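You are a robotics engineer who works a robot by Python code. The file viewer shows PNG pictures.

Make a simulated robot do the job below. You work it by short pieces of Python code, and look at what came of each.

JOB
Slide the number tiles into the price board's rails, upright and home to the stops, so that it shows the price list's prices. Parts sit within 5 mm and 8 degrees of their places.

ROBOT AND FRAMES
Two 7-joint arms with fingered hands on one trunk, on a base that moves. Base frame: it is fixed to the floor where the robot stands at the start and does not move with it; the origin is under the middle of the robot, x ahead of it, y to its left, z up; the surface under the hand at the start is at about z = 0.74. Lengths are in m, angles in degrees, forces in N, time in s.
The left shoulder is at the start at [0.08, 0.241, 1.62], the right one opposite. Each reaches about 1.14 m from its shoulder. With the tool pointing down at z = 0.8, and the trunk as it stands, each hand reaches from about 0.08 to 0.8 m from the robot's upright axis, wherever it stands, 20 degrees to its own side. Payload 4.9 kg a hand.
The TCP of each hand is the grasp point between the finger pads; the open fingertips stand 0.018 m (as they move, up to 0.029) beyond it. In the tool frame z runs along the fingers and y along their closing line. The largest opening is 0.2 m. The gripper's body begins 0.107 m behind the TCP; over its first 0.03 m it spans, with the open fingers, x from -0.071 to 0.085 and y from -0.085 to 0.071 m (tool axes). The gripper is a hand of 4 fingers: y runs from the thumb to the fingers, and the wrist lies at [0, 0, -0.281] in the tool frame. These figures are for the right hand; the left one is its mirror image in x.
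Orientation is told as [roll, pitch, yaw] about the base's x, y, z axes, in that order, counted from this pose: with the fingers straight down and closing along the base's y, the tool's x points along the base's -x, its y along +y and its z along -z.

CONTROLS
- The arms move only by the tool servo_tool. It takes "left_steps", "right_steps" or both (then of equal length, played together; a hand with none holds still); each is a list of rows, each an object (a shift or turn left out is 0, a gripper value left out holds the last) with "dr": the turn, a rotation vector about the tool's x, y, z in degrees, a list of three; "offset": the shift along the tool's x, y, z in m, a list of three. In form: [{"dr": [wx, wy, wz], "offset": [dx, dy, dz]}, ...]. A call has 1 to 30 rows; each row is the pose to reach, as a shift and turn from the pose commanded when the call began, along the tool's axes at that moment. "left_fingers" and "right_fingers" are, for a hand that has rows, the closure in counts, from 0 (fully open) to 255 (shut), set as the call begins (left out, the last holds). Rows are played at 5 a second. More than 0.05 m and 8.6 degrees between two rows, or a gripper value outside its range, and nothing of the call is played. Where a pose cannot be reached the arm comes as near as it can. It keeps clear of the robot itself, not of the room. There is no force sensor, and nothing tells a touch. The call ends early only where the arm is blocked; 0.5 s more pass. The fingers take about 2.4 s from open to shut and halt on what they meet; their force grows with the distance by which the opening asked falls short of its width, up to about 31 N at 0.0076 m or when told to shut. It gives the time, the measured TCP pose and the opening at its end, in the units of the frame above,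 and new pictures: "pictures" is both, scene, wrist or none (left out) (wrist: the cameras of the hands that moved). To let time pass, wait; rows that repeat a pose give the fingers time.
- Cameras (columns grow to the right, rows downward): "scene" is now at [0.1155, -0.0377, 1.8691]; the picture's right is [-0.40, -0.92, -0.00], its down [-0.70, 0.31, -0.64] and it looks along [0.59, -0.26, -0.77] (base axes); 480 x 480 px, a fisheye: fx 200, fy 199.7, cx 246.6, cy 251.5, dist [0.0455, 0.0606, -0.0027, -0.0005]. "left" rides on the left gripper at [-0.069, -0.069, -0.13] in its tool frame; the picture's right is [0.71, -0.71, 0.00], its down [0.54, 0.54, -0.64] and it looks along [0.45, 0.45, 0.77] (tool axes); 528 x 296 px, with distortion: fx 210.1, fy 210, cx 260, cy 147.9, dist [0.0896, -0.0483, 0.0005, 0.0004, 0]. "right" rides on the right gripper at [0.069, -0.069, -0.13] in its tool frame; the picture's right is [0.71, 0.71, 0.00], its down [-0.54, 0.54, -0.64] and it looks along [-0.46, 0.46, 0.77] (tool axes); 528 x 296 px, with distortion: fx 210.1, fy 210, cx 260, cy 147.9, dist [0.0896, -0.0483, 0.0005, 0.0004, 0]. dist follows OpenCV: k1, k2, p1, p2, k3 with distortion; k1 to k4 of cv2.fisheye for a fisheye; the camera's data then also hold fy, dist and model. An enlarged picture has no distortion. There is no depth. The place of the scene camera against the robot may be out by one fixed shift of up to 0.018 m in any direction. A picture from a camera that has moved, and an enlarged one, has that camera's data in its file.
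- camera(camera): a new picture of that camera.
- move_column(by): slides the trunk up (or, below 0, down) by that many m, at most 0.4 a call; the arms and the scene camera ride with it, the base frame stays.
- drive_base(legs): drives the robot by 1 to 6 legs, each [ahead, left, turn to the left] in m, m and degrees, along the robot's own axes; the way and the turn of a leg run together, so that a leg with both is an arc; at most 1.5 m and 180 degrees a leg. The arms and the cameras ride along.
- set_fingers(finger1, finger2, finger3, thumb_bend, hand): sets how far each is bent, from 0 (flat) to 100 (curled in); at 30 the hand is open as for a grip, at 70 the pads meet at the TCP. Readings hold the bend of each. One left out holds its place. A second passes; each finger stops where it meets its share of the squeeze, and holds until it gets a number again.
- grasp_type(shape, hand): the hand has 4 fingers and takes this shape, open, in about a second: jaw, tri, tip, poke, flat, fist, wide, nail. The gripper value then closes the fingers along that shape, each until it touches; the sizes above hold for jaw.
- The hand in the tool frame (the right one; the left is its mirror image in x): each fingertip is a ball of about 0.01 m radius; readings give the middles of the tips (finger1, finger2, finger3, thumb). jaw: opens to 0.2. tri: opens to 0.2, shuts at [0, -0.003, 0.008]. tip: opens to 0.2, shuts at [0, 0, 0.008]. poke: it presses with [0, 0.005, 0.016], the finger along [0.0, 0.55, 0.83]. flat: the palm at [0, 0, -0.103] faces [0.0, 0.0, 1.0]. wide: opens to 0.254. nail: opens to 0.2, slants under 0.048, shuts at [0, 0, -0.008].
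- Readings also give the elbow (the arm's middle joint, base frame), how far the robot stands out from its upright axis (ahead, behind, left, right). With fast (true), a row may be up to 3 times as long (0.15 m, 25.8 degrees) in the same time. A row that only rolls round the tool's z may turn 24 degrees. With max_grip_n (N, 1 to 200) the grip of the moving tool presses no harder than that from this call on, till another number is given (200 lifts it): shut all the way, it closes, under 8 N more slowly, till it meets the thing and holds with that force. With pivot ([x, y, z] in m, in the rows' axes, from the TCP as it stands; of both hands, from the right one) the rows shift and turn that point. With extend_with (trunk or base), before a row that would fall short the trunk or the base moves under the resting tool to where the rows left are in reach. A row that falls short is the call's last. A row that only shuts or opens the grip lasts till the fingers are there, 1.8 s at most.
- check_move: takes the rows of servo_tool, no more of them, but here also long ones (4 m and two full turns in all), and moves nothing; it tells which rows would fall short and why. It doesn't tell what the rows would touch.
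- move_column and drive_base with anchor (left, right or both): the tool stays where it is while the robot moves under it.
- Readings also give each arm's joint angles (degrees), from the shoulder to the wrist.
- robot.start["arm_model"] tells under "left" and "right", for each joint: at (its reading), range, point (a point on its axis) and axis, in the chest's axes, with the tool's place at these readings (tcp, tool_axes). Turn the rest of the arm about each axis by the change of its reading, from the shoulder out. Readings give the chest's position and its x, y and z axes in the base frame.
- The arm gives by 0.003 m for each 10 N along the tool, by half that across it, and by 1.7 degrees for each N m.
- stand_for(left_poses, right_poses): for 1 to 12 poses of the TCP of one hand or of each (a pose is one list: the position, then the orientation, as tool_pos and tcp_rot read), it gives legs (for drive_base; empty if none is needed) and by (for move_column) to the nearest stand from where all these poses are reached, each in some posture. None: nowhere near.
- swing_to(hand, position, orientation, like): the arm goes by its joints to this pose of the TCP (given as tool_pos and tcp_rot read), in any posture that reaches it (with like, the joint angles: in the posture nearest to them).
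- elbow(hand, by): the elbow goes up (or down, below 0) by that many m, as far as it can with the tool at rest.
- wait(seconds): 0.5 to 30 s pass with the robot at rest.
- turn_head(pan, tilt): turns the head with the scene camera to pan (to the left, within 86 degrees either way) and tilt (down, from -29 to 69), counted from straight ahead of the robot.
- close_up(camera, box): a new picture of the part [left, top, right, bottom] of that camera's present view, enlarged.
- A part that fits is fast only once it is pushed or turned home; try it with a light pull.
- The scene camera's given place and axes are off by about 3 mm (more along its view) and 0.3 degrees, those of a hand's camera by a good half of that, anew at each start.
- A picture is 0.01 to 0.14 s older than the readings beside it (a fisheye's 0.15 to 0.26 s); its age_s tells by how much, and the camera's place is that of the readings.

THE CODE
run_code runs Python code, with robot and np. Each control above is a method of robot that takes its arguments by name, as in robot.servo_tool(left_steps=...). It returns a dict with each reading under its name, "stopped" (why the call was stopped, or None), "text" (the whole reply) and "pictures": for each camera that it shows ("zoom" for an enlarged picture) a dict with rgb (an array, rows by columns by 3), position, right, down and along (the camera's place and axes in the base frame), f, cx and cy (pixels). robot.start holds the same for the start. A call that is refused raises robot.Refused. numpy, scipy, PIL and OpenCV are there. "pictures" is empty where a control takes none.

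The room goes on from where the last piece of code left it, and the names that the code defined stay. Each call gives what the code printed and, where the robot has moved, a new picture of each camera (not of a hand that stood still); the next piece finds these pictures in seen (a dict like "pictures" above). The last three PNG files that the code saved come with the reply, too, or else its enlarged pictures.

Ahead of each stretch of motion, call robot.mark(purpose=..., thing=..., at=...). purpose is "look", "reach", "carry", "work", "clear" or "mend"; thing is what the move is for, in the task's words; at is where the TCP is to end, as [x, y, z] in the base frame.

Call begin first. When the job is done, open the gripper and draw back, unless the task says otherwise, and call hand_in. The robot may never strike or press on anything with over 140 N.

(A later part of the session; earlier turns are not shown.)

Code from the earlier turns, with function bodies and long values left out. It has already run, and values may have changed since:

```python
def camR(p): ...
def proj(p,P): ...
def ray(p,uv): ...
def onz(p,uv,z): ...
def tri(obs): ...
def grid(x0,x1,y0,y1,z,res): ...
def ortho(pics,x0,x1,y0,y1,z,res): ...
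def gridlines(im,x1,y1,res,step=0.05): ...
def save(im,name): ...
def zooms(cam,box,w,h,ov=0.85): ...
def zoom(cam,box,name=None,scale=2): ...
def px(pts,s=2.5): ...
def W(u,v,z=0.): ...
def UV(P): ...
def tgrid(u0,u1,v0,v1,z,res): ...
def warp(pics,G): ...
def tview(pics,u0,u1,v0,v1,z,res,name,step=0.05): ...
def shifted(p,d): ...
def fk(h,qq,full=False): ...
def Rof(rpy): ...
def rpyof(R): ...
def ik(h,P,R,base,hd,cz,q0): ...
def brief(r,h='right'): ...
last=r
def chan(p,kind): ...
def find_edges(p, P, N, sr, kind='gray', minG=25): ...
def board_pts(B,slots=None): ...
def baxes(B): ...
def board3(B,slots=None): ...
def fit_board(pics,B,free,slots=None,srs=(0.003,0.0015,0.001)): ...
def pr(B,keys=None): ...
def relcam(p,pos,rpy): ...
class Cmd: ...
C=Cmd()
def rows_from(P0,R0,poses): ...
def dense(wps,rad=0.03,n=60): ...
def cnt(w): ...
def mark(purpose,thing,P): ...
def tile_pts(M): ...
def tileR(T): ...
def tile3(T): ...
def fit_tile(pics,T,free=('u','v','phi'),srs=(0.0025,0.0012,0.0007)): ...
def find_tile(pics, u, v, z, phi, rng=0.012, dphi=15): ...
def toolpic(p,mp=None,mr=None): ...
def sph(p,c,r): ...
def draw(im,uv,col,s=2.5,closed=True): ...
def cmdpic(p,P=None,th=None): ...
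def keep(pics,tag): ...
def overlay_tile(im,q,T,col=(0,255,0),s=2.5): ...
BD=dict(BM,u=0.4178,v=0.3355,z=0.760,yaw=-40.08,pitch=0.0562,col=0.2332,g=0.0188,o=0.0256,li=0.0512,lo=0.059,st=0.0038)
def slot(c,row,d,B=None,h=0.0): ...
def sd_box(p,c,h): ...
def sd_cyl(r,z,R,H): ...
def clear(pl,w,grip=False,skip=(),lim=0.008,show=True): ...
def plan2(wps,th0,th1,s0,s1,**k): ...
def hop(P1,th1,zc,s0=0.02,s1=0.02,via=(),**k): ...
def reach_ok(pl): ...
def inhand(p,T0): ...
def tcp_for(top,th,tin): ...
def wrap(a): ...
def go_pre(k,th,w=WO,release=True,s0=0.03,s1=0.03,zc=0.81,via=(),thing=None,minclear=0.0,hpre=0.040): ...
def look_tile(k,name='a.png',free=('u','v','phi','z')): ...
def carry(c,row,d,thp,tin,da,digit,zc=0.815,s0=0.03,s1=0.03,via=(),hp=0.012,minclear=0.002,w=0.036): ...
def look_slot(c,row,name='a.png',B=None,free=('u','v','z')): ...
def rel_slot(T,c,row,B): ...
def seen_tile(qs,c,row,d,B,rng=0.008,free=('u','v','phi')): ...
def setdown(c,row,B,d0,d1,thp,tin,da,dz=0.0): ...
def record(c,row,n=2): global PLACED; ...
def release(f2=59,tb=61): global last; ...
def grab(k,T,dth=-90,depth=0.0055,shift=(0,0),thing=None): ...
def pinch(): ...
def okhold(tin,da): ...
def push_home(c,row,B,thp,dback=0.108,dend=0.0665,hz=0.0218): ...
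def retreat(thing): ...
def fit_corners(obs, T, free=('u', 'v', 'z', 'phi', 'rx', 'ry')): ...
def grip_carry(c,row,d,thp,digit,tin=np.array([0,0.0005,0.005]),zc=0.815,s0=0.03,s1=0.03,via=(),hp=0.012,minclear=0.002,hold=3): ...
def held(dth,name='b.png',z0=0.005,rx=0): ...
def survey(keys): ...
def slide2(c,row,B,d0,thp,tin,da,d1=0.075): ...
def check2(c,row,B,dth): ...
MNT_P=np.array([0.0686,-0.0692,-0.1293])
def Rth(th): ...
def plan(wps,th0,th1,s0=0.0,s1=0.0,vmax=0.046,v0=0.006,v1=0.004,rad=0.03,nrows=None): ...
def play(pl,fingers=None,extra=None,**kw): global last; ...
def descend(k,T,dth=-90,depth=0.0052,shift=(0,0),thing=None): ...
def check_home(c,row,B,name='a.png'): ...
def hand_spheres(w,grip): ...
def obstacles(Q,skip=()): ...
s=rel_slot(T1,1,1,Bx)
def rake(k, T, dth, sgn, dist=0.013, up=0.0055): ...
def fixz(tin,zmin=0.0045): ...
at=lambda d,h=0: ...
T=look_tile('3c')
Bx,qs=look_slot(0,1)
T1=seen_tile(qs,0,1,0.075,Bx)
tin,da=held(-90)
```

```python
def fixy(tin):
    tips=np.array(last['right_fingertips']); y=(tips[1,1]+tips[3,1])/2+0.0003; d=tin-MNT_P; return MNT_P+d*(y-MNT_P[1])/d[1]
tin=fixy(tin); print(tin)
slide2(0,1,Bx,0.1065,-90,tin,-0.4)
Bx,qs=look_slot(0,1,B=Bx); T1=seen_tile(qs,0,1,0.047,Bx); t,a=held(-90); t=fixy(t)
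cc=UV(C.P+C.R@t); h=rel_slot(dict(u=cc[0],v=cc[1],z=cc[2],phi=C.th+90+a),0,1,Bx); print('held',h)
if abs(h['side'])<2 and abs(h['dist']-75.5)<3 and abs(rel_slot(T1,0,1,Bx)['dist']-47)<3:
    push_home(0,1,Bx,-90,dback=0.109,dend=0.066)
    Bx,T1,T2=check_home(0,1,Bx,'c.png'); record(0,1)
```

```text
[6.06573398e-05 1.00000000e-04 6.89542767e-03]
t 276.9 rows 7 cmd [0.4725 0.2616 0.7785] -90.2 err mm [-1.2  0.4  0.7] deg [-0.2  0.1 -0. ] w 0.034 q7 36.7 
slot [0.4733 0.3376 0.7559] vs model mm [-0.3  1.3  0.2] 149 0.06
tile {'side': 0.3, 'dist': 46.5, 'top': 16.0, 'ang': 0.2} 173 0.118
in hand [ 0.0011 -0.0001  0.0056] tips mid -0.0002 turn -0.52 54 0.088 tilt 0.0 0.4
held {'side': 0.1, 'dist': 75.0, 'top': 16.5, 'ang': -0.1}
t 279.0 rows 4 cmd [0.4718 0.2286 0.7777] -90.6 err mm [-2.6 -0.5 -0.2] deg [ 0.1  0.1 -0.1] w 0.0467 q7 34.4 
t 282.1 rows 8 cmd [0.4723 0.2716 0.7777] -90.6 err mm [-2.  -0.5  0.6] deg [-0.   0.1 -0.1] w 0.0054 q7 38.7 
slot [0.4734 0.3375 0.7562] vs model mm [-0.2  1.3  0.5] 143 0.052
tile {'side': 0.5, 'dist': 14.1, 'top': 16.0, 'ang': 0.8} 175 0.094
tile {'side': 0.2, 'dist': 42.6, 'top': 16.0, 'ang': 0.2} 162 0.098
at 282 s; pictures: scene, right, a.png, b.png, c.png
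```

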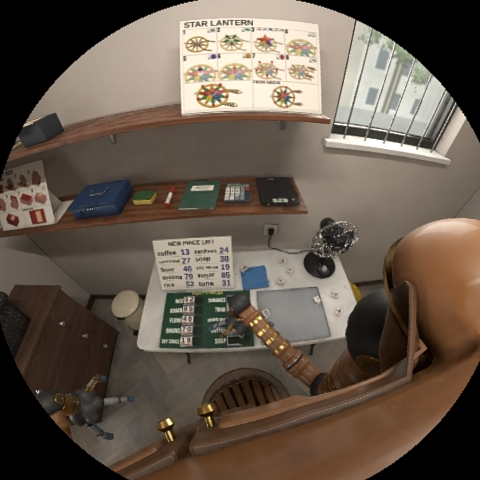

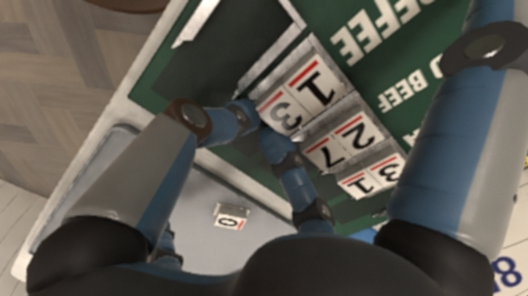

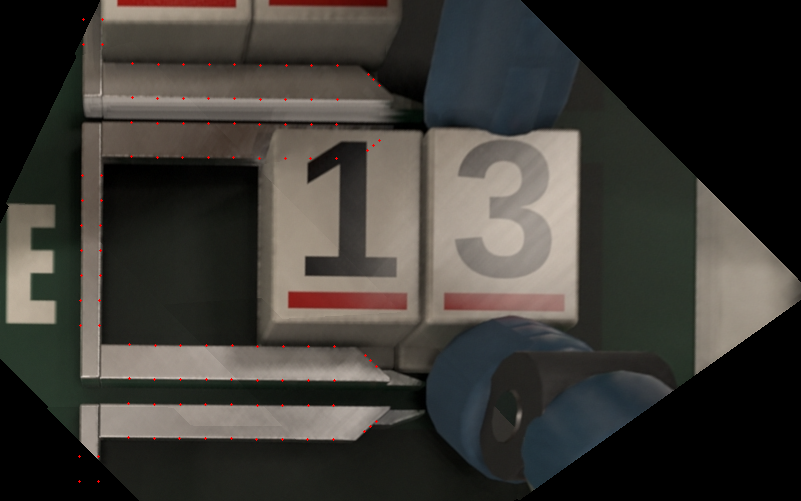

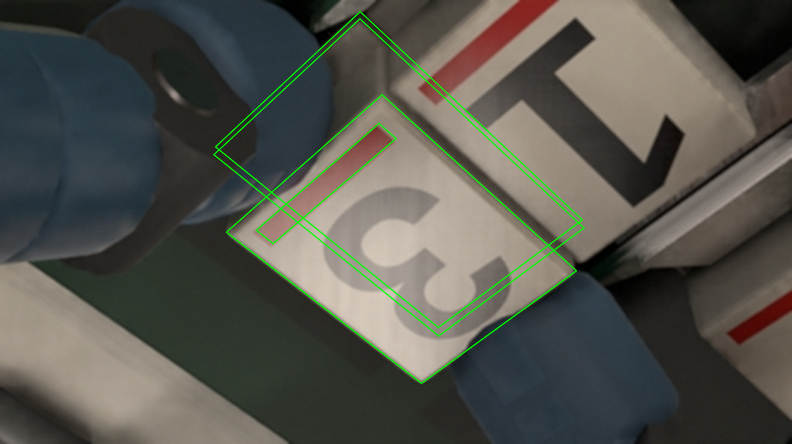

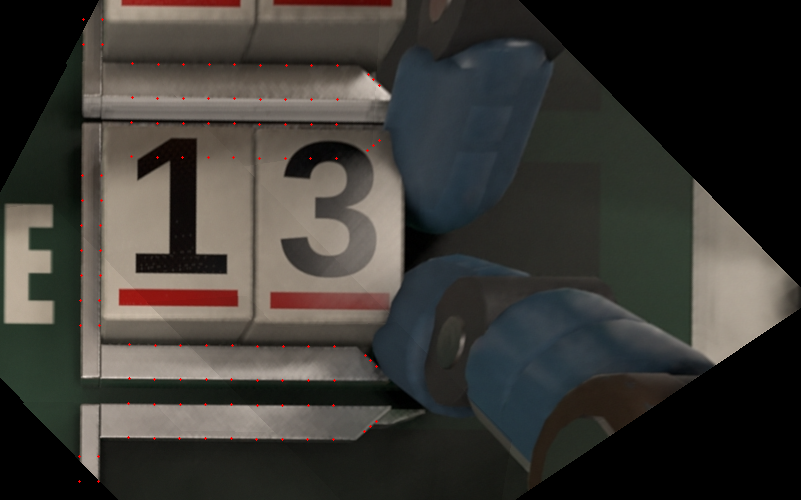

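```python
BD.update(v=0.3374,col=0.2316,u=0.4175)
retreat('coffee tiles')
go_pre('2c',-248.4,w=0.047,release=False,s0=0.02,s1=0.02,minclear=0.005)
T=look_tile('2c')
```

```text
t 283.1 rows 3 cmd [0.472  0.2476 0.8017] -90.6 err mm [-2.3  0.7 -0.2] deg [-0.1  0.1 -0.1] w 0.0054 q7 36.3 
rows 23 clear 0.0242
t 288.7 rows 23 cmd [0.7328 0.026  0.7962] -248.4 err mm [-1.8  0.9 -0.3] deg [ 0.2 -0.2  0.2] w 0.0464 q7 150.1 
[0.0, 61.0, 0.0, 61.0] [[0.1456, -0.0002, -0.013], [0.0004, 0.033, 0.0086], [-0.1457, 0.0003, -0.0134], [-0.0003, -0.0328, 0.0085]]
2c fixed z {'u': 0.7353, 'v': 0.0262, 'z': 0.7562, 'phi': -158.8082} 51 0.182 | free {'u': 0.7337, 'v': 0.0268, 'z': 0.7527, 'phi': -159.185} 52 0.087
at 289 s; pictures: scene, right, a.png
```

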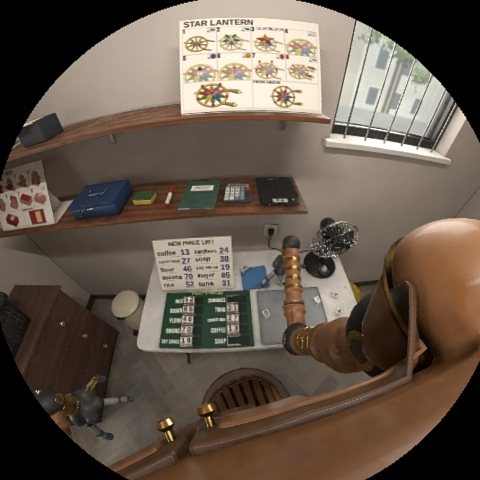

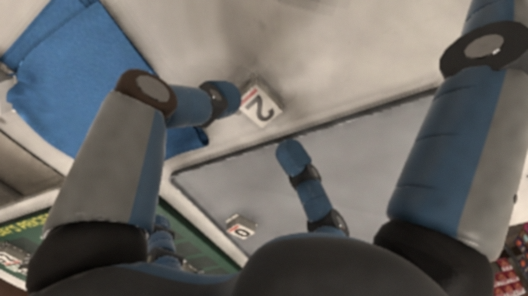

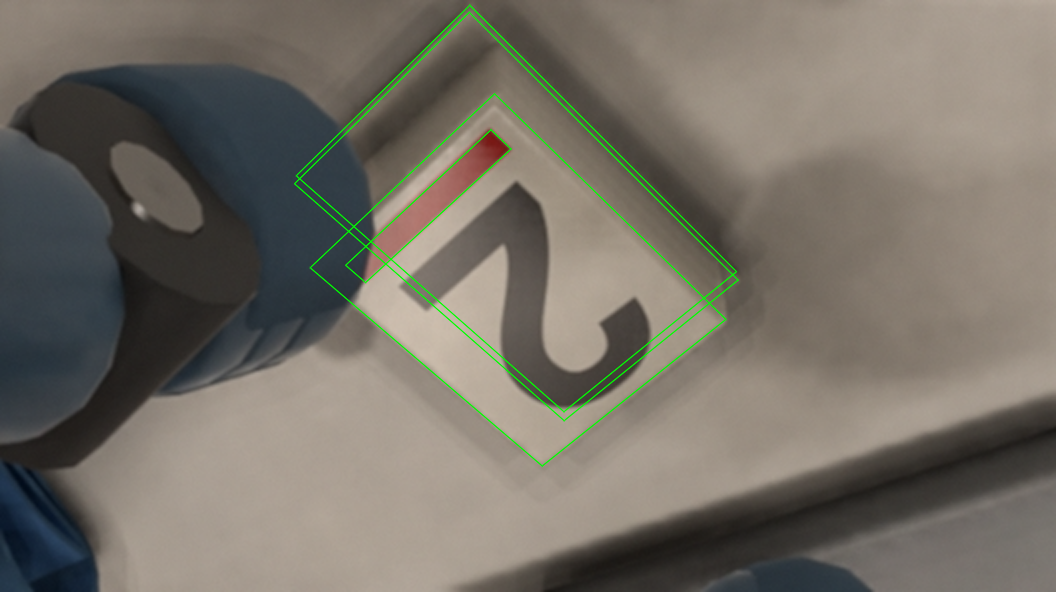

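```python
T.update(u=0.7346,v=0.0265,z=0.7555,phi=-158.8)
descend('2c',T)
grip_carry(0,4,0.082,-90,'2',s0=0.025,s1=0.05,hold=2,zc=0.812,via=[(0.635,0.12,0.812)])
Bx,qs=look_slot(0,4); tin,da=held(-90); print(fixy(tin))
```

```text
t 290.5 rows 4 cmd [0.7349 0.0266 0.7607] -248.8 err mm [-2.9  2.  -1. ] deg [ 0.1 -0.1  0.1] w 0.0465 q7 150.7 
rows 26 clear 0.0132
t 296.8 rows 26 cmd [0.641  0.2531 0.7887] -90.6 err mm [-2.2  1.6  0.9] deg [ 0.2  0.2 -0.2] w 0.0321 q7 23.4 
[19.0, 64.0, 26.0, 63.0] [[0.1233, 0.0001, 0.0037], [0.0003, 0.0252, 0.0084], [-0.1157, 0.0003, 0.0062], [0.0002, -0.025, 0.0078]]
slot [0.6415 0.3339 0.756 ] vs model mm [-0.8 -1.3  0.3] 174 0.067
in hand [ 0.0003 -0.      0.004 ] tips mid 0.0001 turn 0.18 59 0.074 tilt -0.6 1.3
[-9.38525359e-05  4.00000000e-04  4.89428334e-03]
at 297 s; pictures: scene, right, a.png, b.png
```

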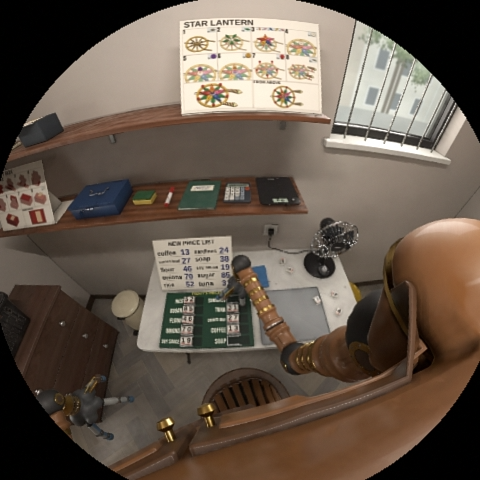

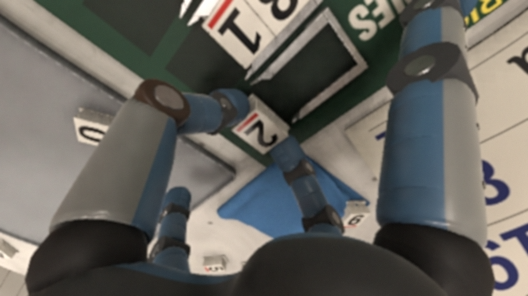

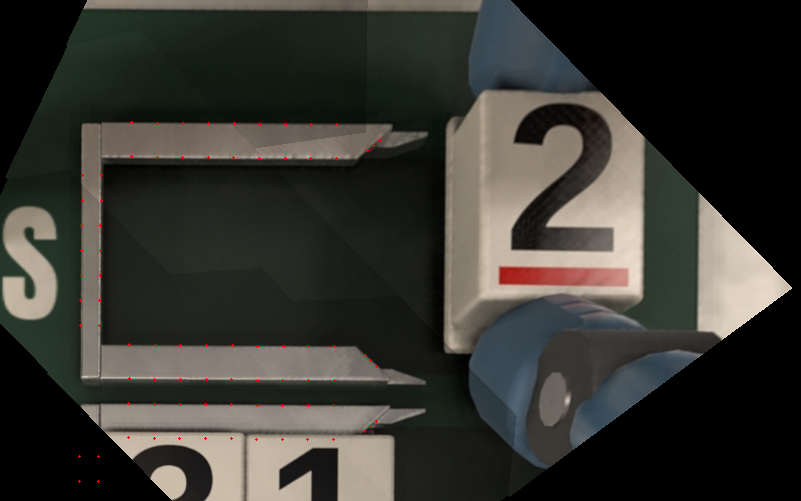

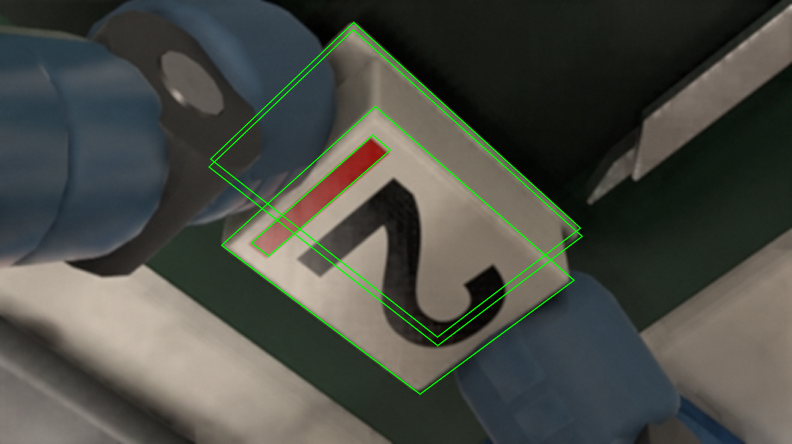

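```python
Bx['v']+=0.0005
r=setdown(0,4,Bx,0.080,0.0755,-90,fixy(tin),da); record(0,4,1)
go_pre('3b',-73.4,w=0.047,s0=0.05,s1=0.03)
T=look_tile('3b'); survey(['4b'])
```

```text
t 297.9 rows 4 cmd [0.6403 0.259  0.7769] -90.8 err mm [-1.9 -0.3 -0.4] deg [ 0.1  0.2 -0. ] w 0.0317 q7 24.0 
rows 16 clear 0.0166
t 302.4 rows 16 cmd [ 0.5971 -0.1567  0.798 ] -73.4 err mm [-4.3 -0.9  0.5] deg [0.2 0.2 0.1] w 0.0476 q7 -46.7 
[0.0, 61.0, 0.0, 61.0] [[0.1455, -0.0003, -0.0131], [-0.0002, 0.0328, 0.0081], [-0.1424, -0.0002, -0.0098], [0.0003, -0.034, 0.0086]]
3b fixed z {'u': 0.5973, 'v': -0.1559, 'z': 0.758, 'phi': 16.3176} 59 0.12 | free {'u': 0.5967, 'v': -0.1557, 'z': 0.7592, 'phi': 16.3824} 59 0.077
4b {'u': 0.5115, 'v': -0.2615, 'z': 0.7562, 'phi': -43.9078} 51 0.082
at 302 s; pictures: scene, right, a.png
```

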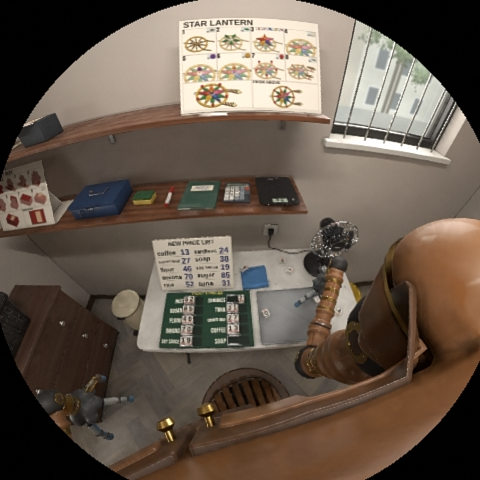

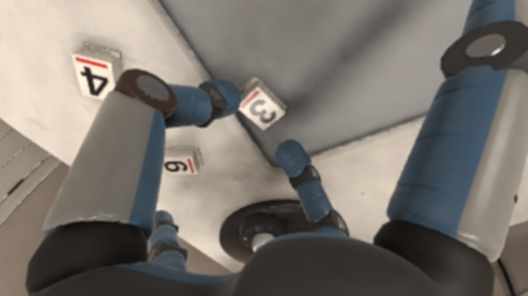

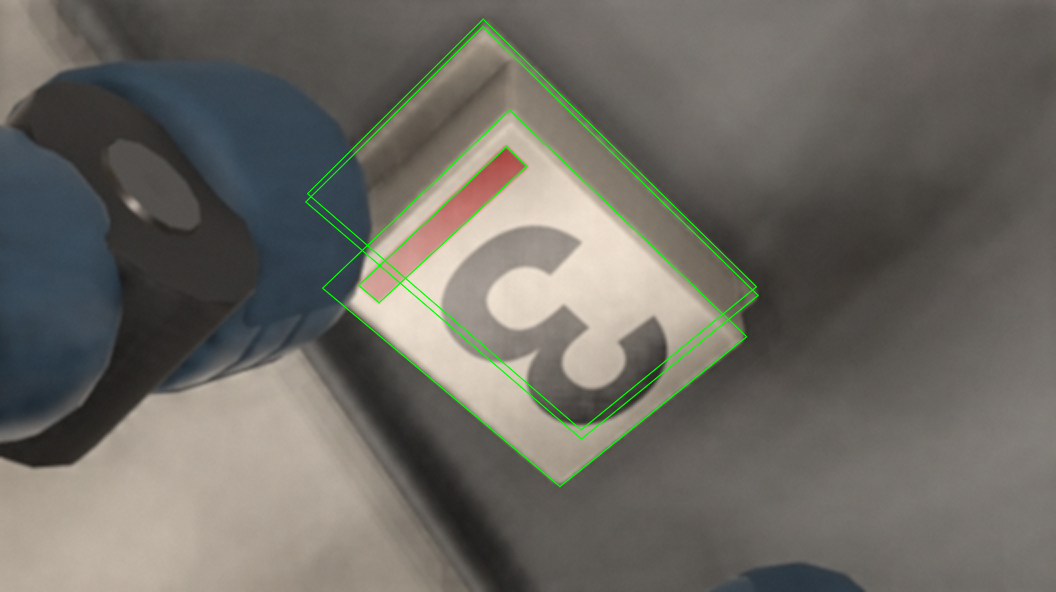

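```python
T.update(u=0.5971,v=-0.1558,z=0.7583)
descend('3b',T)
grip_carry(0,0,0.082,-90,'3',s0=0.03,s1=0.04,hold=2,zc=0.812)
Bx,qs=look_slot(0,0); tin,da=held(-90); print(fixy(tin))
```

```text
t 303.9 rows 4 cmd [ 0.5968 -0.1559  0.7635] -73.6 err mm [-0.4  1.1 -1. ] deg [0.2 0.2 0.3] w 0.0476 q7 -46.3 
rows 18 clear 0.0132
t 308.9 rows 18 cmd [0.4162 0.2554 0.7887] -90.6 err mm [-2.1  0.5 -0.1] deg [-0.1  0.1  0.1] w 0.0389 q7 31.4 
[25.0, 65.0, 19.0, 62.0] [[0.1162, 0.0002, 0.0058], [-0.0004, 0.0248, 0.0057], [-0.1227, 0.0, 0.0043], [-0.0002, -0.0257, 0.0062]]
slot [0.4188 0.3366 0.7557] vs model mm [ 1.3 -0.8  0. ] 193 0.056
in hand [-0.001  -0.0003  0.0046] tips mid -0.0005 turn -0.2 56 0.124 tilt 2.4 -2.1
[-0.00108116 -0.00015     0.00481555]
at 309 s; pictures: scene, right, a.png, b.png
```

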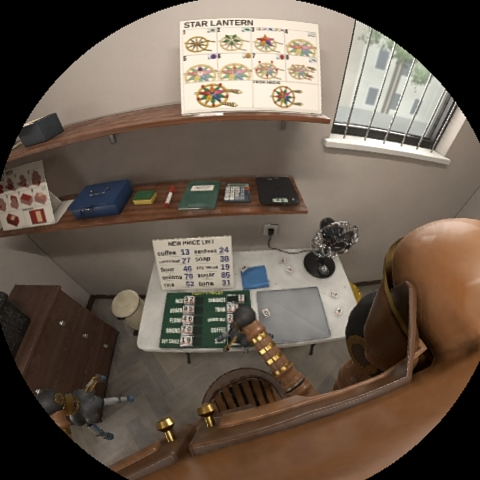

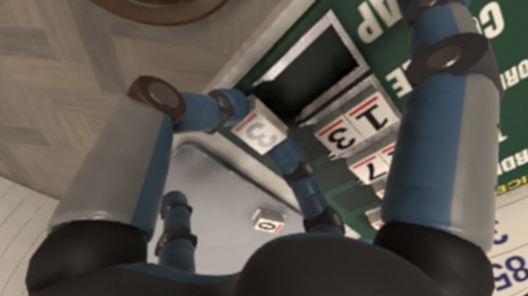

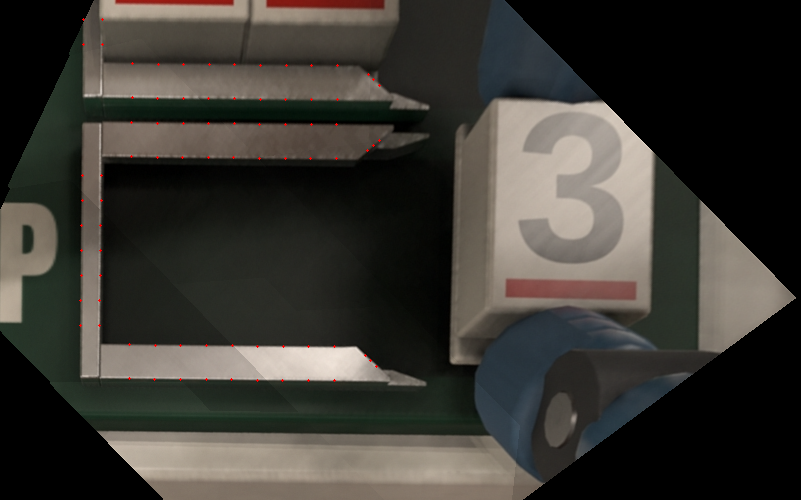

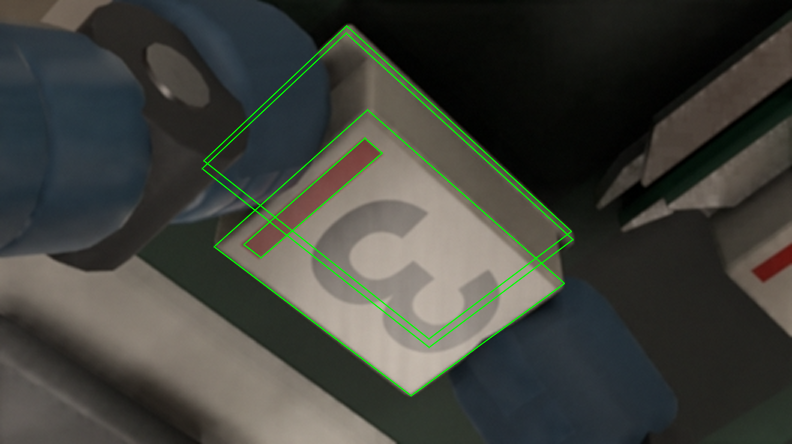

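```python
r=setdown(0,0,Bx,0.080,0.0755,-90,fixy(tin),da); record(0,0,1)
go_pre('4b',-133.9,w=0.047,s0=0.05,s1=0.03)
T=look_tile('4b')
```

```text
t 310.1 rows 4 cmd [0.4182 0.2622 0.7765] -90.4 err mm [-2.9  0.1  0.4] deg [-0.2  0.1 -0.1] w 0.0389 q7 32.0 
rows 18 clear 0.0166
t 314.7 rows 18 cmd [ 0.5115 -0.2615  0.7962] -133.9 err mm [-3.  -0.6  0.9] deg [0.1 0.2 0.2] w 0.0484 q7 -3.1 
[0.0, 61.0, 0.0, 60.0] [[0.1461, 0.0007, -0.0131], [0.0004, 0.0332, 0.0071], [-0.1444, 0.0006, -0.0108], [-0.001, -0.0331, 0.0078]]
4b fixed z {'u': 0.5119, 'v': -0.2616, 'z': 0.7562, 'phi': -43.838} 52 0.139 | free {'u': 0.512, 'v': -0.2626, 'z': 0.7541, 'phi': -43.6345} 53 0.074
at 315 s; pictures: scene, right, a.png
```

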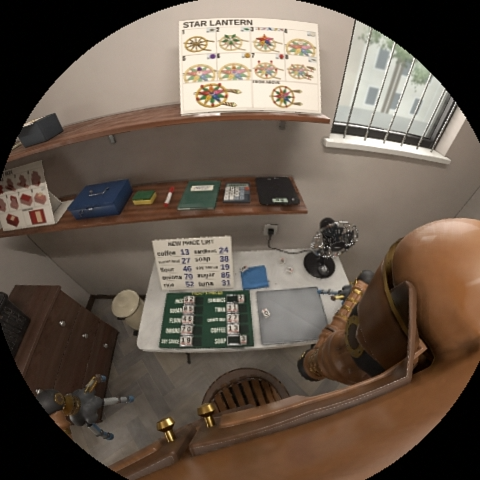

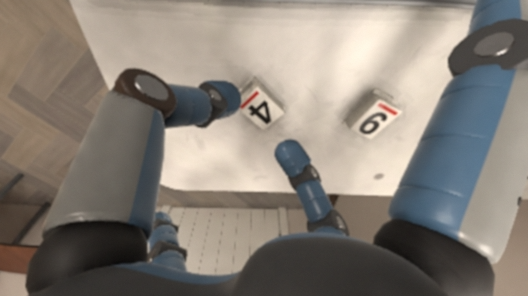

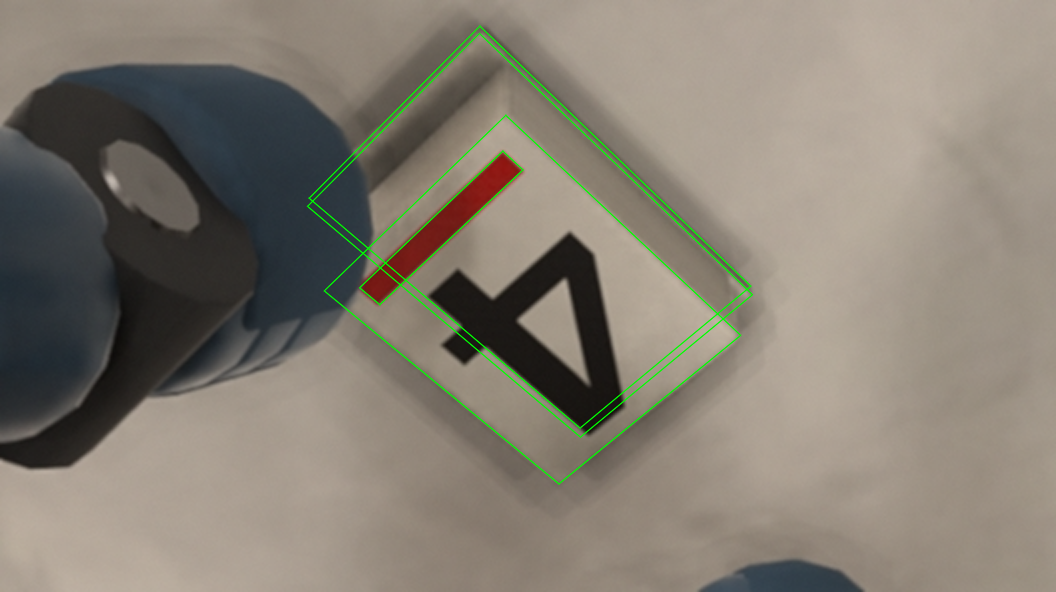

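```python
T.update(u=0.512,v=-0.2622,z=0.755)
descend('4b',T)
grip_carry(0,4,0.110,-90,'4',s0=0.03,s1=0.08,hold=2,zc=0.812)
Bx,qs=look_slot(0,4); T1=seen_tile(qs,0,4,0.075,Bx); tin,da=held(-90); tin=fixy(tin); print(tin); okhold(tin,da)
s=rel_slot(T1,0,4,Bx)
if abs(s['side'])<2 and abs(s['ang'])<4 and 71<s['dist']<77.5:
    tin[2]=max(tin[2],0.0045)
    slide2(0,4,Bx,0.107,-90,tin,da)
    Bx,qs=look_slot(0,4,B=Bx); T1=seen_tile(qs,0,4,0.047,Bx); t,a=held(-90); t=fixy(t)
    cc=UV(C.P+C.R@t); h=rel_slot(dict(u=cc[0],v=cc[1],z=cc[2],phi=C.th+90+a),0,4,Bx); print('held',h)
    if abs(h['side'])<2 and abs(h['dist']-75.5)<3 and abs(rel_slot(T1,0,4,Bx)['dist']-47)<3:
        push_home(0,4,Bx,-90,dback=0.109,dend=0.066)
        Bx,T1,T2=check_home(0,4,Bx,'c.png'); record(0,4)
```

```text
t 315.9 rows 4 cmd [ 0.5118 -0.262   0.7602] -133.6 err mm [-1.5 -0.3 -0.4] deg [ 0.1  0.2 -0.1] w 0.0484 q7 -2.9 
rows 19 clear 0.0132
t 320.8 rows 19 cmd [0.6407 0.2251 0.7887] -90.6 err mm [-1.8  1.   0.4] deg [0.  0.4 0.2] w 0.0348 q7 20.0 
[26.0, 64.0, 22.0, 63.0] [[0.1162, -0.0003, 0.006], [-0.0007, 0.0248, 0.006], [-0.1207, -0.0008, 0.0047], [0.0001, -0.025, 0.0063]]
slot [0.6423 0.3349 0.7559] vs model mm [ 0.1 -0.2  0.2] 120 0.066
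tile {'side': -1.7, 'dist': 75.7, 'top': 16.0, 'ang': -1.5} 131 0.082
in hand [-0.0021  0.0005  0.0079] tips mid -0.0001 turn 0.52 58 0.172 tilt 2.4 1.1
[-0.00178024  0.0002      0.00726015]
t 322.5 rows 7 cmd [0.6414 0.2617 0.7791] -91.1 err mm [-1.9  1.8  0.3] deg [-0.1 -0.1  0.2] w 0.0348 q7 24.6 
slot [0.6421 0.3347 0.756 ] vs model mm [-0.2 -0.4  0.3] 148 0.06
tile {'side': 0.0, 'dist': 45.6, 'top': 16.0, 'ang': -0.5} 171 0.07
in hand [-0.0006 -0.0008  0.0048] tips mid -0.0001 turn -0.52 58 0.062 tilt -0.5 0.2
held {'side': 0.3, 'dist': 74.7, 'top': 16.3, 'ang': -1.0}
t 324.6 rows 4 cmd [0.6407 0.2257 0.7778] -90.6 err mm [-3.7  0.3 -0.6] deg [ 0.  -0.1  0.2] w 0.0452 q7 20.0 
t 327.2 rows 8 cmd [0.6411 0.2687 0.7778] -90.6 err mm [-2.3  0.4  1.7] deg [-0.1 -0.1  0.2] w 0.0053 q7 24.9 
slot [0.6424 0.335  0.7537] vs model mm [ 0.1 -0.1 -2. ] 123 0.053
tile {'side': 0.8, 'dist': 14.5, 'top': 16.0, 'ang': -0.0} 178 0.099
tile {'side': 0.4, 'dist': 43.1, 'top': 16.0, 'ang': 0.1} 168 0.069
at 327 s; pictures: scene, right, a.png, b.png, c.png
```

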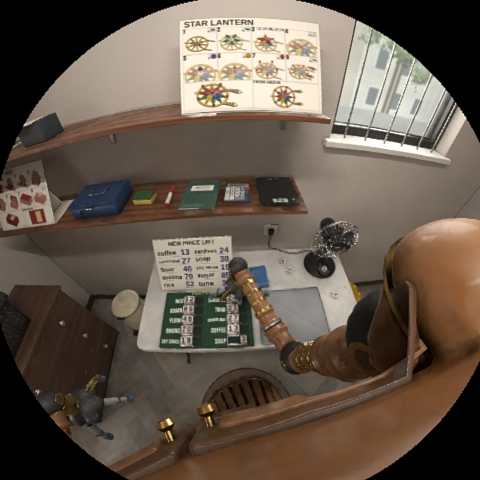

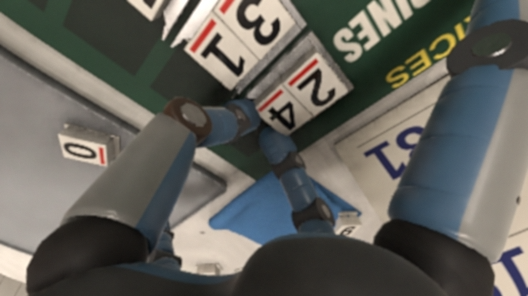

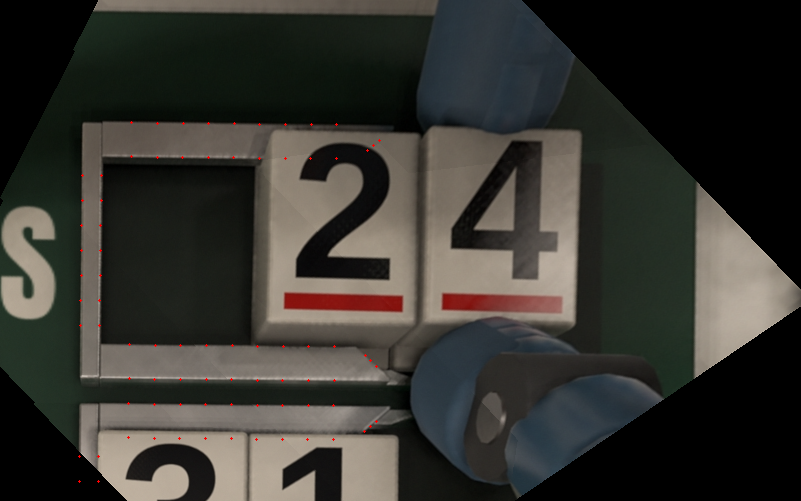

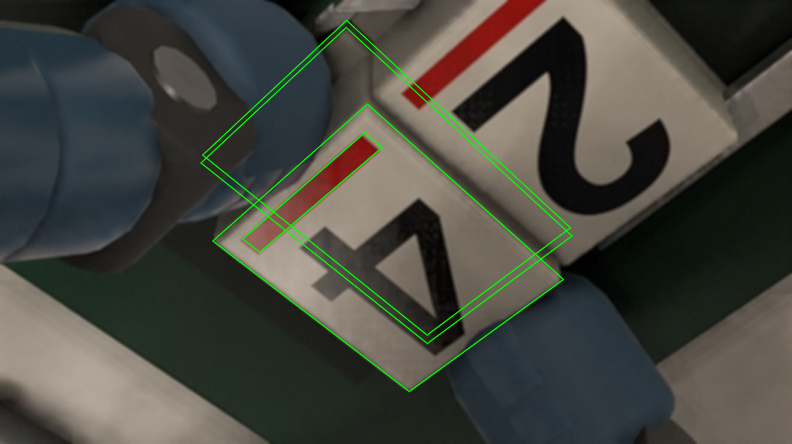

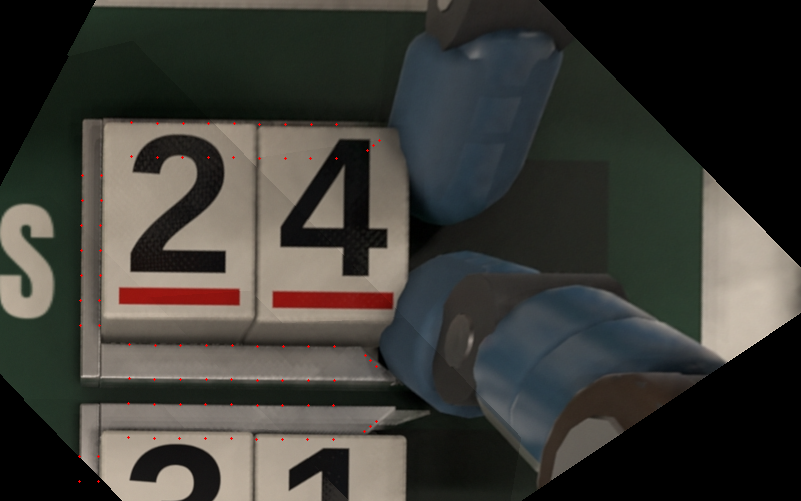

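```python
retreat('sardines tiles')
go_pre('8a',-99.9-3j,w=0.047,release=False,s0=0.02,s1=0.1,via=[(0.67,0.02,0.806)],zc=0.806,minclear=0.008)
T=look_tile('8a')
```

```text
t 328.3 rows 3 cmd [0.6409 0.2447 0.8018] -90.6 err mm [-2.3  0.5  1.2] deg [ 0.  -0.1  0.2] w 0.0053 q7 22.1 
rows 14 clear 0.0242
t 331.6 rows 14 cmd [ 0.8796 -0.0117  0.7962] (-99.9-3j) err mm [-0.6 -0.4 -0.6] deg [ 0.2  0.1 -0. ] w 0.0452 q7 -0.3 
[0.0, 61.0, 0.0, 61.0] [[0.1464, 0.0, -0.0127], [-0.0007, 0.0331, 0.0088], [-0.1454, 0.0001, -0.0135], [0.0001, -0.0329, 0.0077]]
8a fixed z {'u': 0.8796, 'v': -0.0108, 'z': 0.7562, 'phi': 171.2459} 54 0.187 | free {'u': 0.8805, 'v': -0.0118, 'z': 0.754, 'phi': 170.7234} 52 0.097
at 332 s; pictures: scene, right, a.png
```

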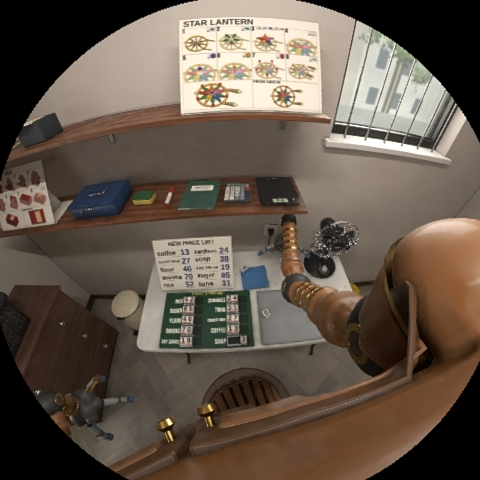

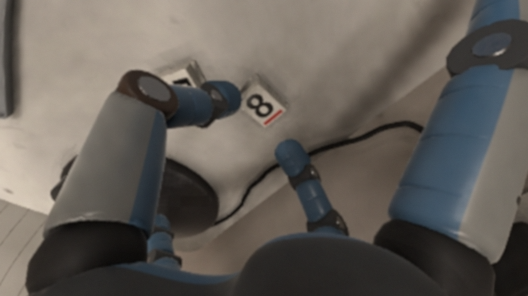

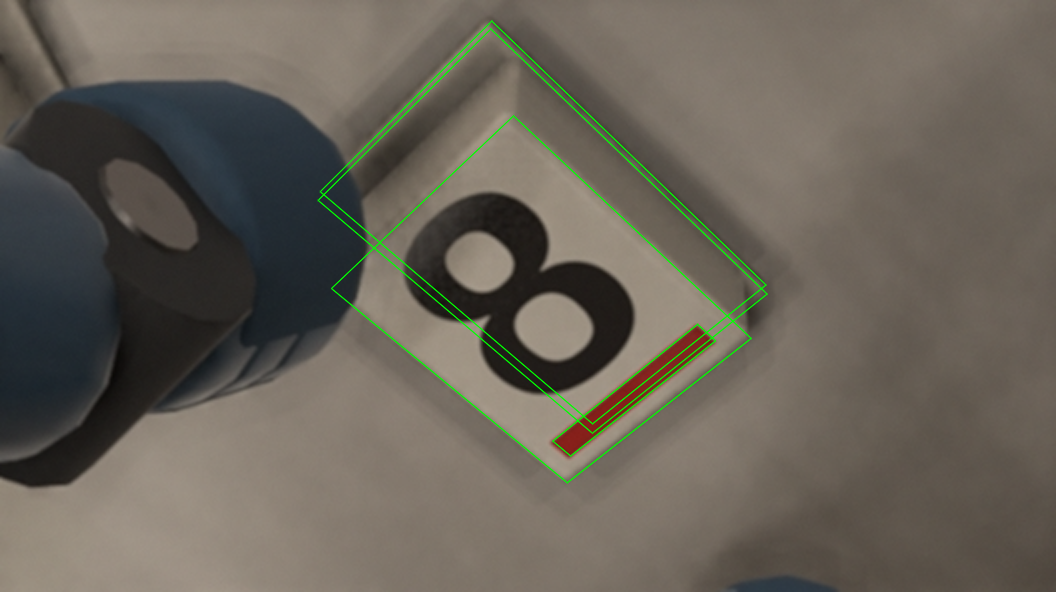

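```python
T.update(u=0.8799,v=-0.0112,z=0.7554,phi=171.0)
descend('8a',T,dth=90)
grip_carry(0,0,0.111,90,'8',s0=0.022,s1=0.015,hold=2,zc=0.81,via=[(0.70,0.02,0.81)],hp=0.013)
Bx,qs=look_slot(0,0); T1=seen_tile(qs,0,0,0.075,Bx); tin,da=held(90,rx=-3); print(fixy(tin))
```

```text
t 332.7 rows 4 cmd [ 0.8797 -0.0107  0.7606] (-99-3j) err mm [-1.4  0.3 -0.5] deg [-0.1  0.1 -0.1] w 0.0457 q7 -0.4 
rows 28 clear 0.0142
right hand would fall short: row 26, 27, 28 (row 26: the arm would meet the robot's body; short by 0.002 m and 33.0 degrees; another posture of the arm reaches the last pose; with extend_with the robot looks for a place from which the rows are in reach)
right fingertips at the last pose, as now bent (base frame): [[0.37, -0.2, 0.803], [0.439, -0.067, 0.782], [0.558, 0.023, 0.803], [0.489, -0.11, 0.782]]
Traceback (most recent call last):
  File "code89", line 4, in <module>
    grip_carry(0,0,0.111,90,'8',s0=0.022,s1=0.015,hold=2,zc=0.81,via=[(0.70,0.02,0.81)],hp=0.013)
    ~~~~~~~~~~^^^^^^^^^^^^^^^^^^^^^^^^^^^^^^^^^^^^^^^^^^^^^^^^^^^^^^^^^^^^^^^^^^^^^^^^^^^^^^^^^^^
  File "code47", line 14, in grip_carry
    if m<minclear or not reach_ok(pl): raise RuntimeError('not clear')
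                                       ^^^^^^^^^^^^^^^^^^^^^^^^^^^^^^^
RuntimeError: not clear
at 333 s; pictures: scene, right
```

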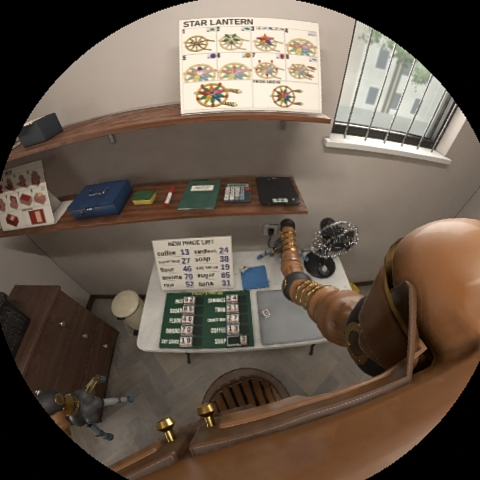

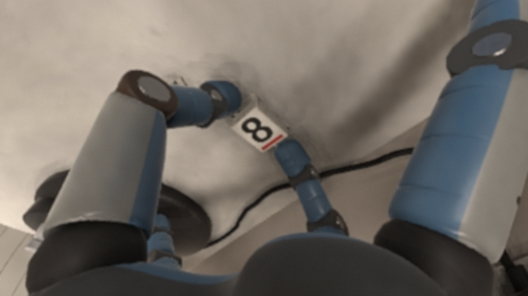

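```python
th=90+BD['yaw']+39.5; tin=np.array([0,0.0005,0.005]); P=tcp_for(slot(0,0,0.111,h=0.029),th,tin)
print(last['right_joint angles'],UV(np.array(last['right_elbow'])))
def chk(pl): return robot.check_move(right_steps=rows_from(C.P,C.R,[(p,Rth(x)) for p,x in pl]))['text'].split('\n')[0]
opts={'a':dict(s0=0.022,s1=0.08,via=[(0.70,0.02,0.81)]),'b':dict(s0=0.022,s1=0.015,via=[(0.70,0.02,0.81),(0.52,0.27,0.81)]),'c':dict(s0=0.022,s1=0.15,via=[(0.70,0.02,0.81),(0.56,0.22,0.81)]),
'd':dict(s0=0.022,s1=0.015,via=[(0.70,0.0,0.81),(0.44,0.05,0.81)]),'e':dict(s0=0.022,s1=0.3,via=[(0.70,0.02,0.81)]),'f':dict(s0=0.022,s1=0.015,via=[(0.70,0.02,0.81),(0.45,0.32,0.81)])}
for k,o in opts.items():
    pl=hop(P,th,0.81,rad=0.05,**o); tail=[(tcp_for(slot(0,0,d,h=0.017),th,tin),th) for d in (0.10,0.066)]
    full=pl+tail
    if len(full)>30: full=full[:-6][::2]+full[-6:]
    print(k,len(pl),clear(pl[1:],0.036,True,show=False)[0],chk(full))
```

```text
[18.2, 33.3, 14.7, 49.9, -11.2, -82.3, -0.4] [0.47786006 0.06850012 1.1346    ]
a 29 0.0142 right hand would fall short: row 13, 14, 15, 16, 17, 18, 19 (row 13: the arm would meet the robot's body; short by 0.003 m and 25.0 degrees; another posture of the arm reaches the last pose; with extend_with the robot looks for a place from which the rows are in reach)
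b 27 0.0142 right hand would fall short: row 24, 25, 26, 27, 28, 29 (row 24: the arm would meet the robot's body; short by 0.003 m and 39.0 degrees; another posture of the arm reaches the last pose; with extend_with the robot looks for a place from which the rows are in reach)
c 31 0.0142 every row is in reach
d 27 0.0142 right hand would fall short: row 24, 25, 26, 27, 28, 29 (row 24: the arm would meet the robot's body; short by 0.002 m and 36.0 degrees; another posture of the arm reaches the last pose; with extend_with the robot looks for a place from which the rows are in reach)
e 34 0.0142 every row is in reach
f 27 0.0142 right hand would fall short: row 24, 25, 26, 27, 28, 29 (row 24: the arm would meet the robot's body; short by 0.003 m and 42.0 degrees; another posture of the arm reaches the last pose; with extend_with the robot looks for a place from which the rows are in reach)
at 333 s; pictures: scene
```

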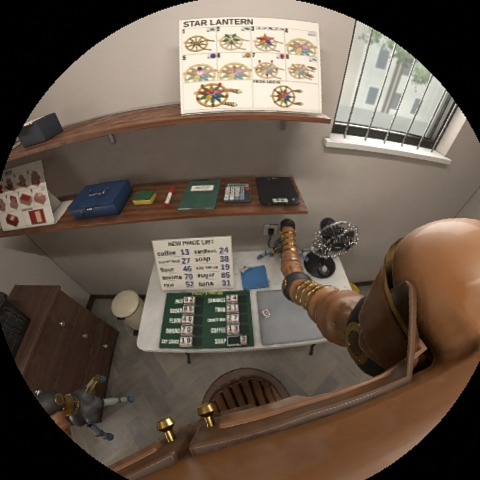

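```python
best=None
for s1 in (0.08,0.10,0.12,0.15):
  for via in ([(0.70,0.02,0.81),(0.56,0.22,0.81)],[(0.72,0.02,0.81),(0.54,0.26,0.81)]):
    pl=hop(P,th,0.81,rad=0.05,s0=0.018,s1=s1,via=via)
    t=chk(pl[:30]); print(s1,via[1],len(pl),t[:60])
    if 'every row' in t and len(pl)<=30 and clear(pl[1:],0.036,True,show=False)[0]>0.005 and (best is None or s1>=0.12): best=pl
print(len(best) if best else None)
if best:
    mark('carry','number tile 8 for soap',tcp_for(slot(0,0,0.074,h=0.016),th,tin))
    if len(best)<=28: play([(C.P.copy(),C.th)]*2+best,fingers=cnt(0.026),max_grip_n=10)
    else:
        play([(C.P.copy(),C.th)],fingers=cnt(0.026),max_grip_n=10)
        if reach_ok(best): play(best)
    print(last['right_joint angles'],last['right_bend'])
    Bx,qs=look_slot(0,0); T1=seen_tile(qs,0,0,0.075,Bx); tin,da=held(90,rx=-3); print(fixy(tin))
```

```text
0.08 (0.56, 0.22, 0.81) 29 every row is in reach
0.08 (0.54, 0.26, 0.81) 29 every row is in reach
0.1 (0.56, 0.22, 0.81) 29 every row is in reach
0.1 (0.54, 0.26, 0.81) 29 every row is in reach
0.12 (0.56, 0.22, 0.81) 30 every row is in reach
0.12 (0.54, 0.26, 0.81) 30 every row is in reach
0.15 (0.56, 0.22, 0.81) 30 every row is in reach
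0.15 (0.54, 0.26, 0.81) 30 every row is in reach
30
t 334.0 rows 1 cmd [ 0.8797 -0.0107  0.7606] (-99-3j) err mm [-1.8  0.5 -0.7] deg [-0.1  0.1 -0.1] w 0.0334 q7 -0.4 
t 341.1 rows 30 cmd [0.4169 0.2264 0.7897] 89.4 err mm [-2.9  0.7 -0.7] deg [ 0.1  0.2 -0.1] w 0.033 q7 -150.4 
[-0.9, -25.3, -9.8, 120.9, -4.1, -96.2, -150.4] [26.0, 64.0, 26.0, 63.0]
slot [0.4186 0.3368 0.7558] vs model mm [ 1.1 -0.6  0.1] 173 0.056
tile {'side': -0.1, 'dist': 75.3, 'top': 16.0, 'ang': -0.8} 187 0.097
in hand [-0.0001 -0.0001  0.004 ] tips mid 0.0 turn -0.35 47 0.101 tilt -4.1 1.0
[-0.00056722  0.00035     0.00478727]
at 341 s; pictures: scene, right, a.png, b.png
```

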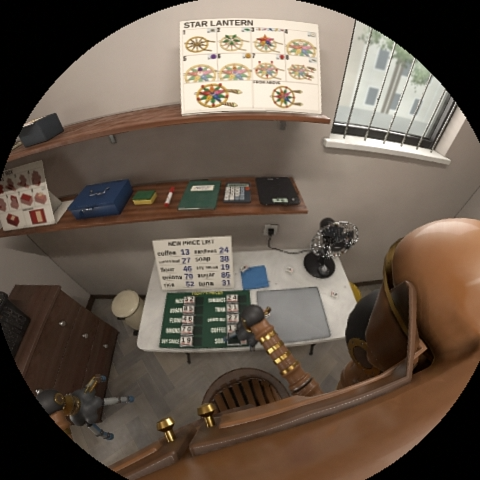

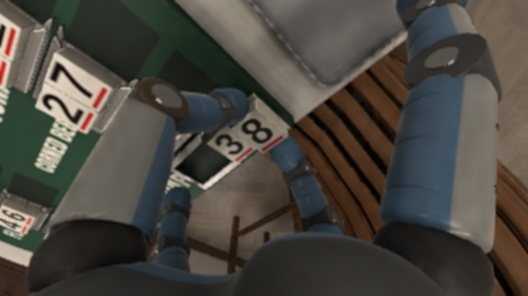

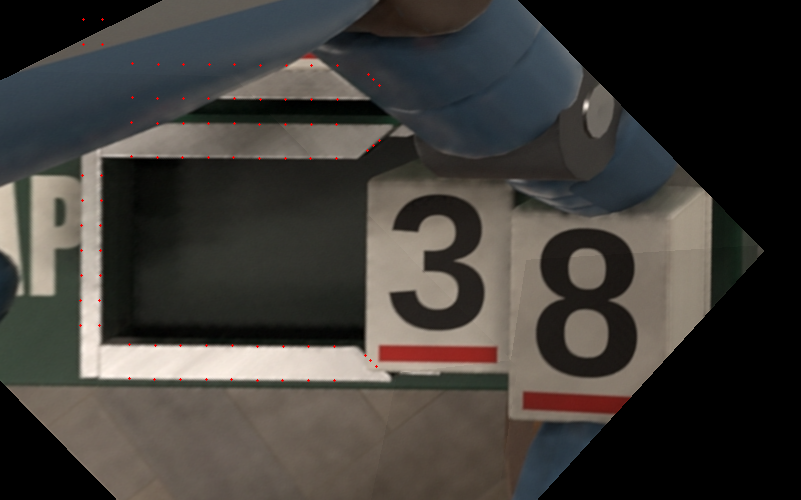

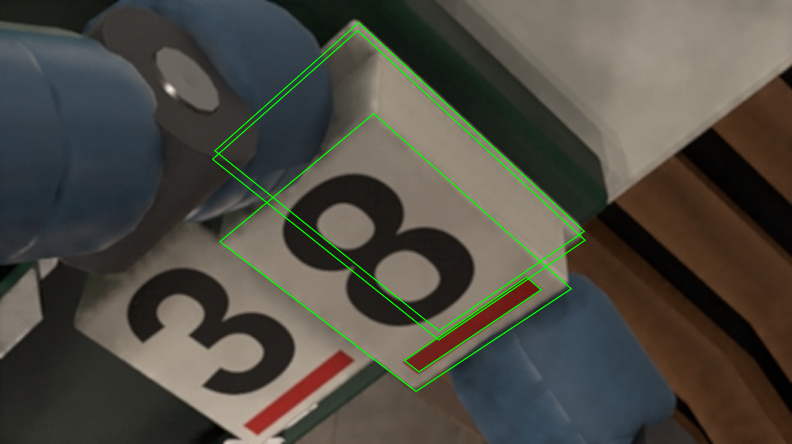

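```python
tin=np.array([-0.0003,0.0002,0.0054])
slide2(0,0,Bx,0.1075,90,tin,-0.2)
Bx,qs=look_slot(0,0,B=Bx); T1=seen_tile(qs,0,0,0.047,Bx); t,a=held(90,rx=-3); t=fixy(t)
cc=UV(C.P+C.R@t); h=rel_slot(dict(u=cc[0],v=cc[1],z=cc[2],phi=C.th-90+a),0,0,Bx); print('held',h)
if abs(h['side'])<2 and abs(h['dist']-75.5)<3 and abs(rel_slot(T1,0,0,Bx)['dist']-47)<3:
    push_home(0,0,Bx,90,dback=0.110,dend=0.0655)
    Bx,T1,T2=check_home(0,0,Bx,'c.png'); record(0,0)
```

```text
t 343.1 rows 7 cmd [0.418  0.2615 0.7772] 89.6 err mm [-1.9  1.4  0.9] deg [ 0.1  0.2 -0.3] w 0.033 q7 -146.0 
slot [0.4186 0.3371 0.755 ] vs model mm [ 1.1 -0.3 -0.7] 105 0.073
tile {'side': -0.2, 'dist': 46.3, 'top': 16.0, 'ang': 0.6} 140 0.171
in hand [ 0.0004 -0.0003  0.0035] tips mid 0.0 turn -0.23 60 0.051 tilt -2.7 -0.2
held {'side': -0.2, 'dist': 75.4, 'top': 17.3, 'ang': -0.0}
t 345.2 rows 4 cmd [0.4178 0.2271 0.7768] 89.4 err mm [-3.6  0.   0.3] deg [ 0.2  0.1 -0.1] w 0.0466 q7 -150.1 
t 348.9 rows 8 cmd [0.4183 0.2716 0.7768] 89.4 err mm [-2.6 -0.6  0.8] deg [ 0.1  0.2 -0.1] w 0.0071 q7 -144.9 
slot [0.4226 0.3365 0.7611] vs model mm [ 5.1 -0.9  5.4] 27 0.047
tile {'side': -0.2, 'dist': 13.2, 'top': 16.0, 'ang': 0.2} 108 0.112
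tile {'side': -0.2, 'dist': 42.0, 'top': 16.0, 'ang': 0.2} 70 0.058
at 349 s; pictures: scene, right, a.png, b.png, c.png
```

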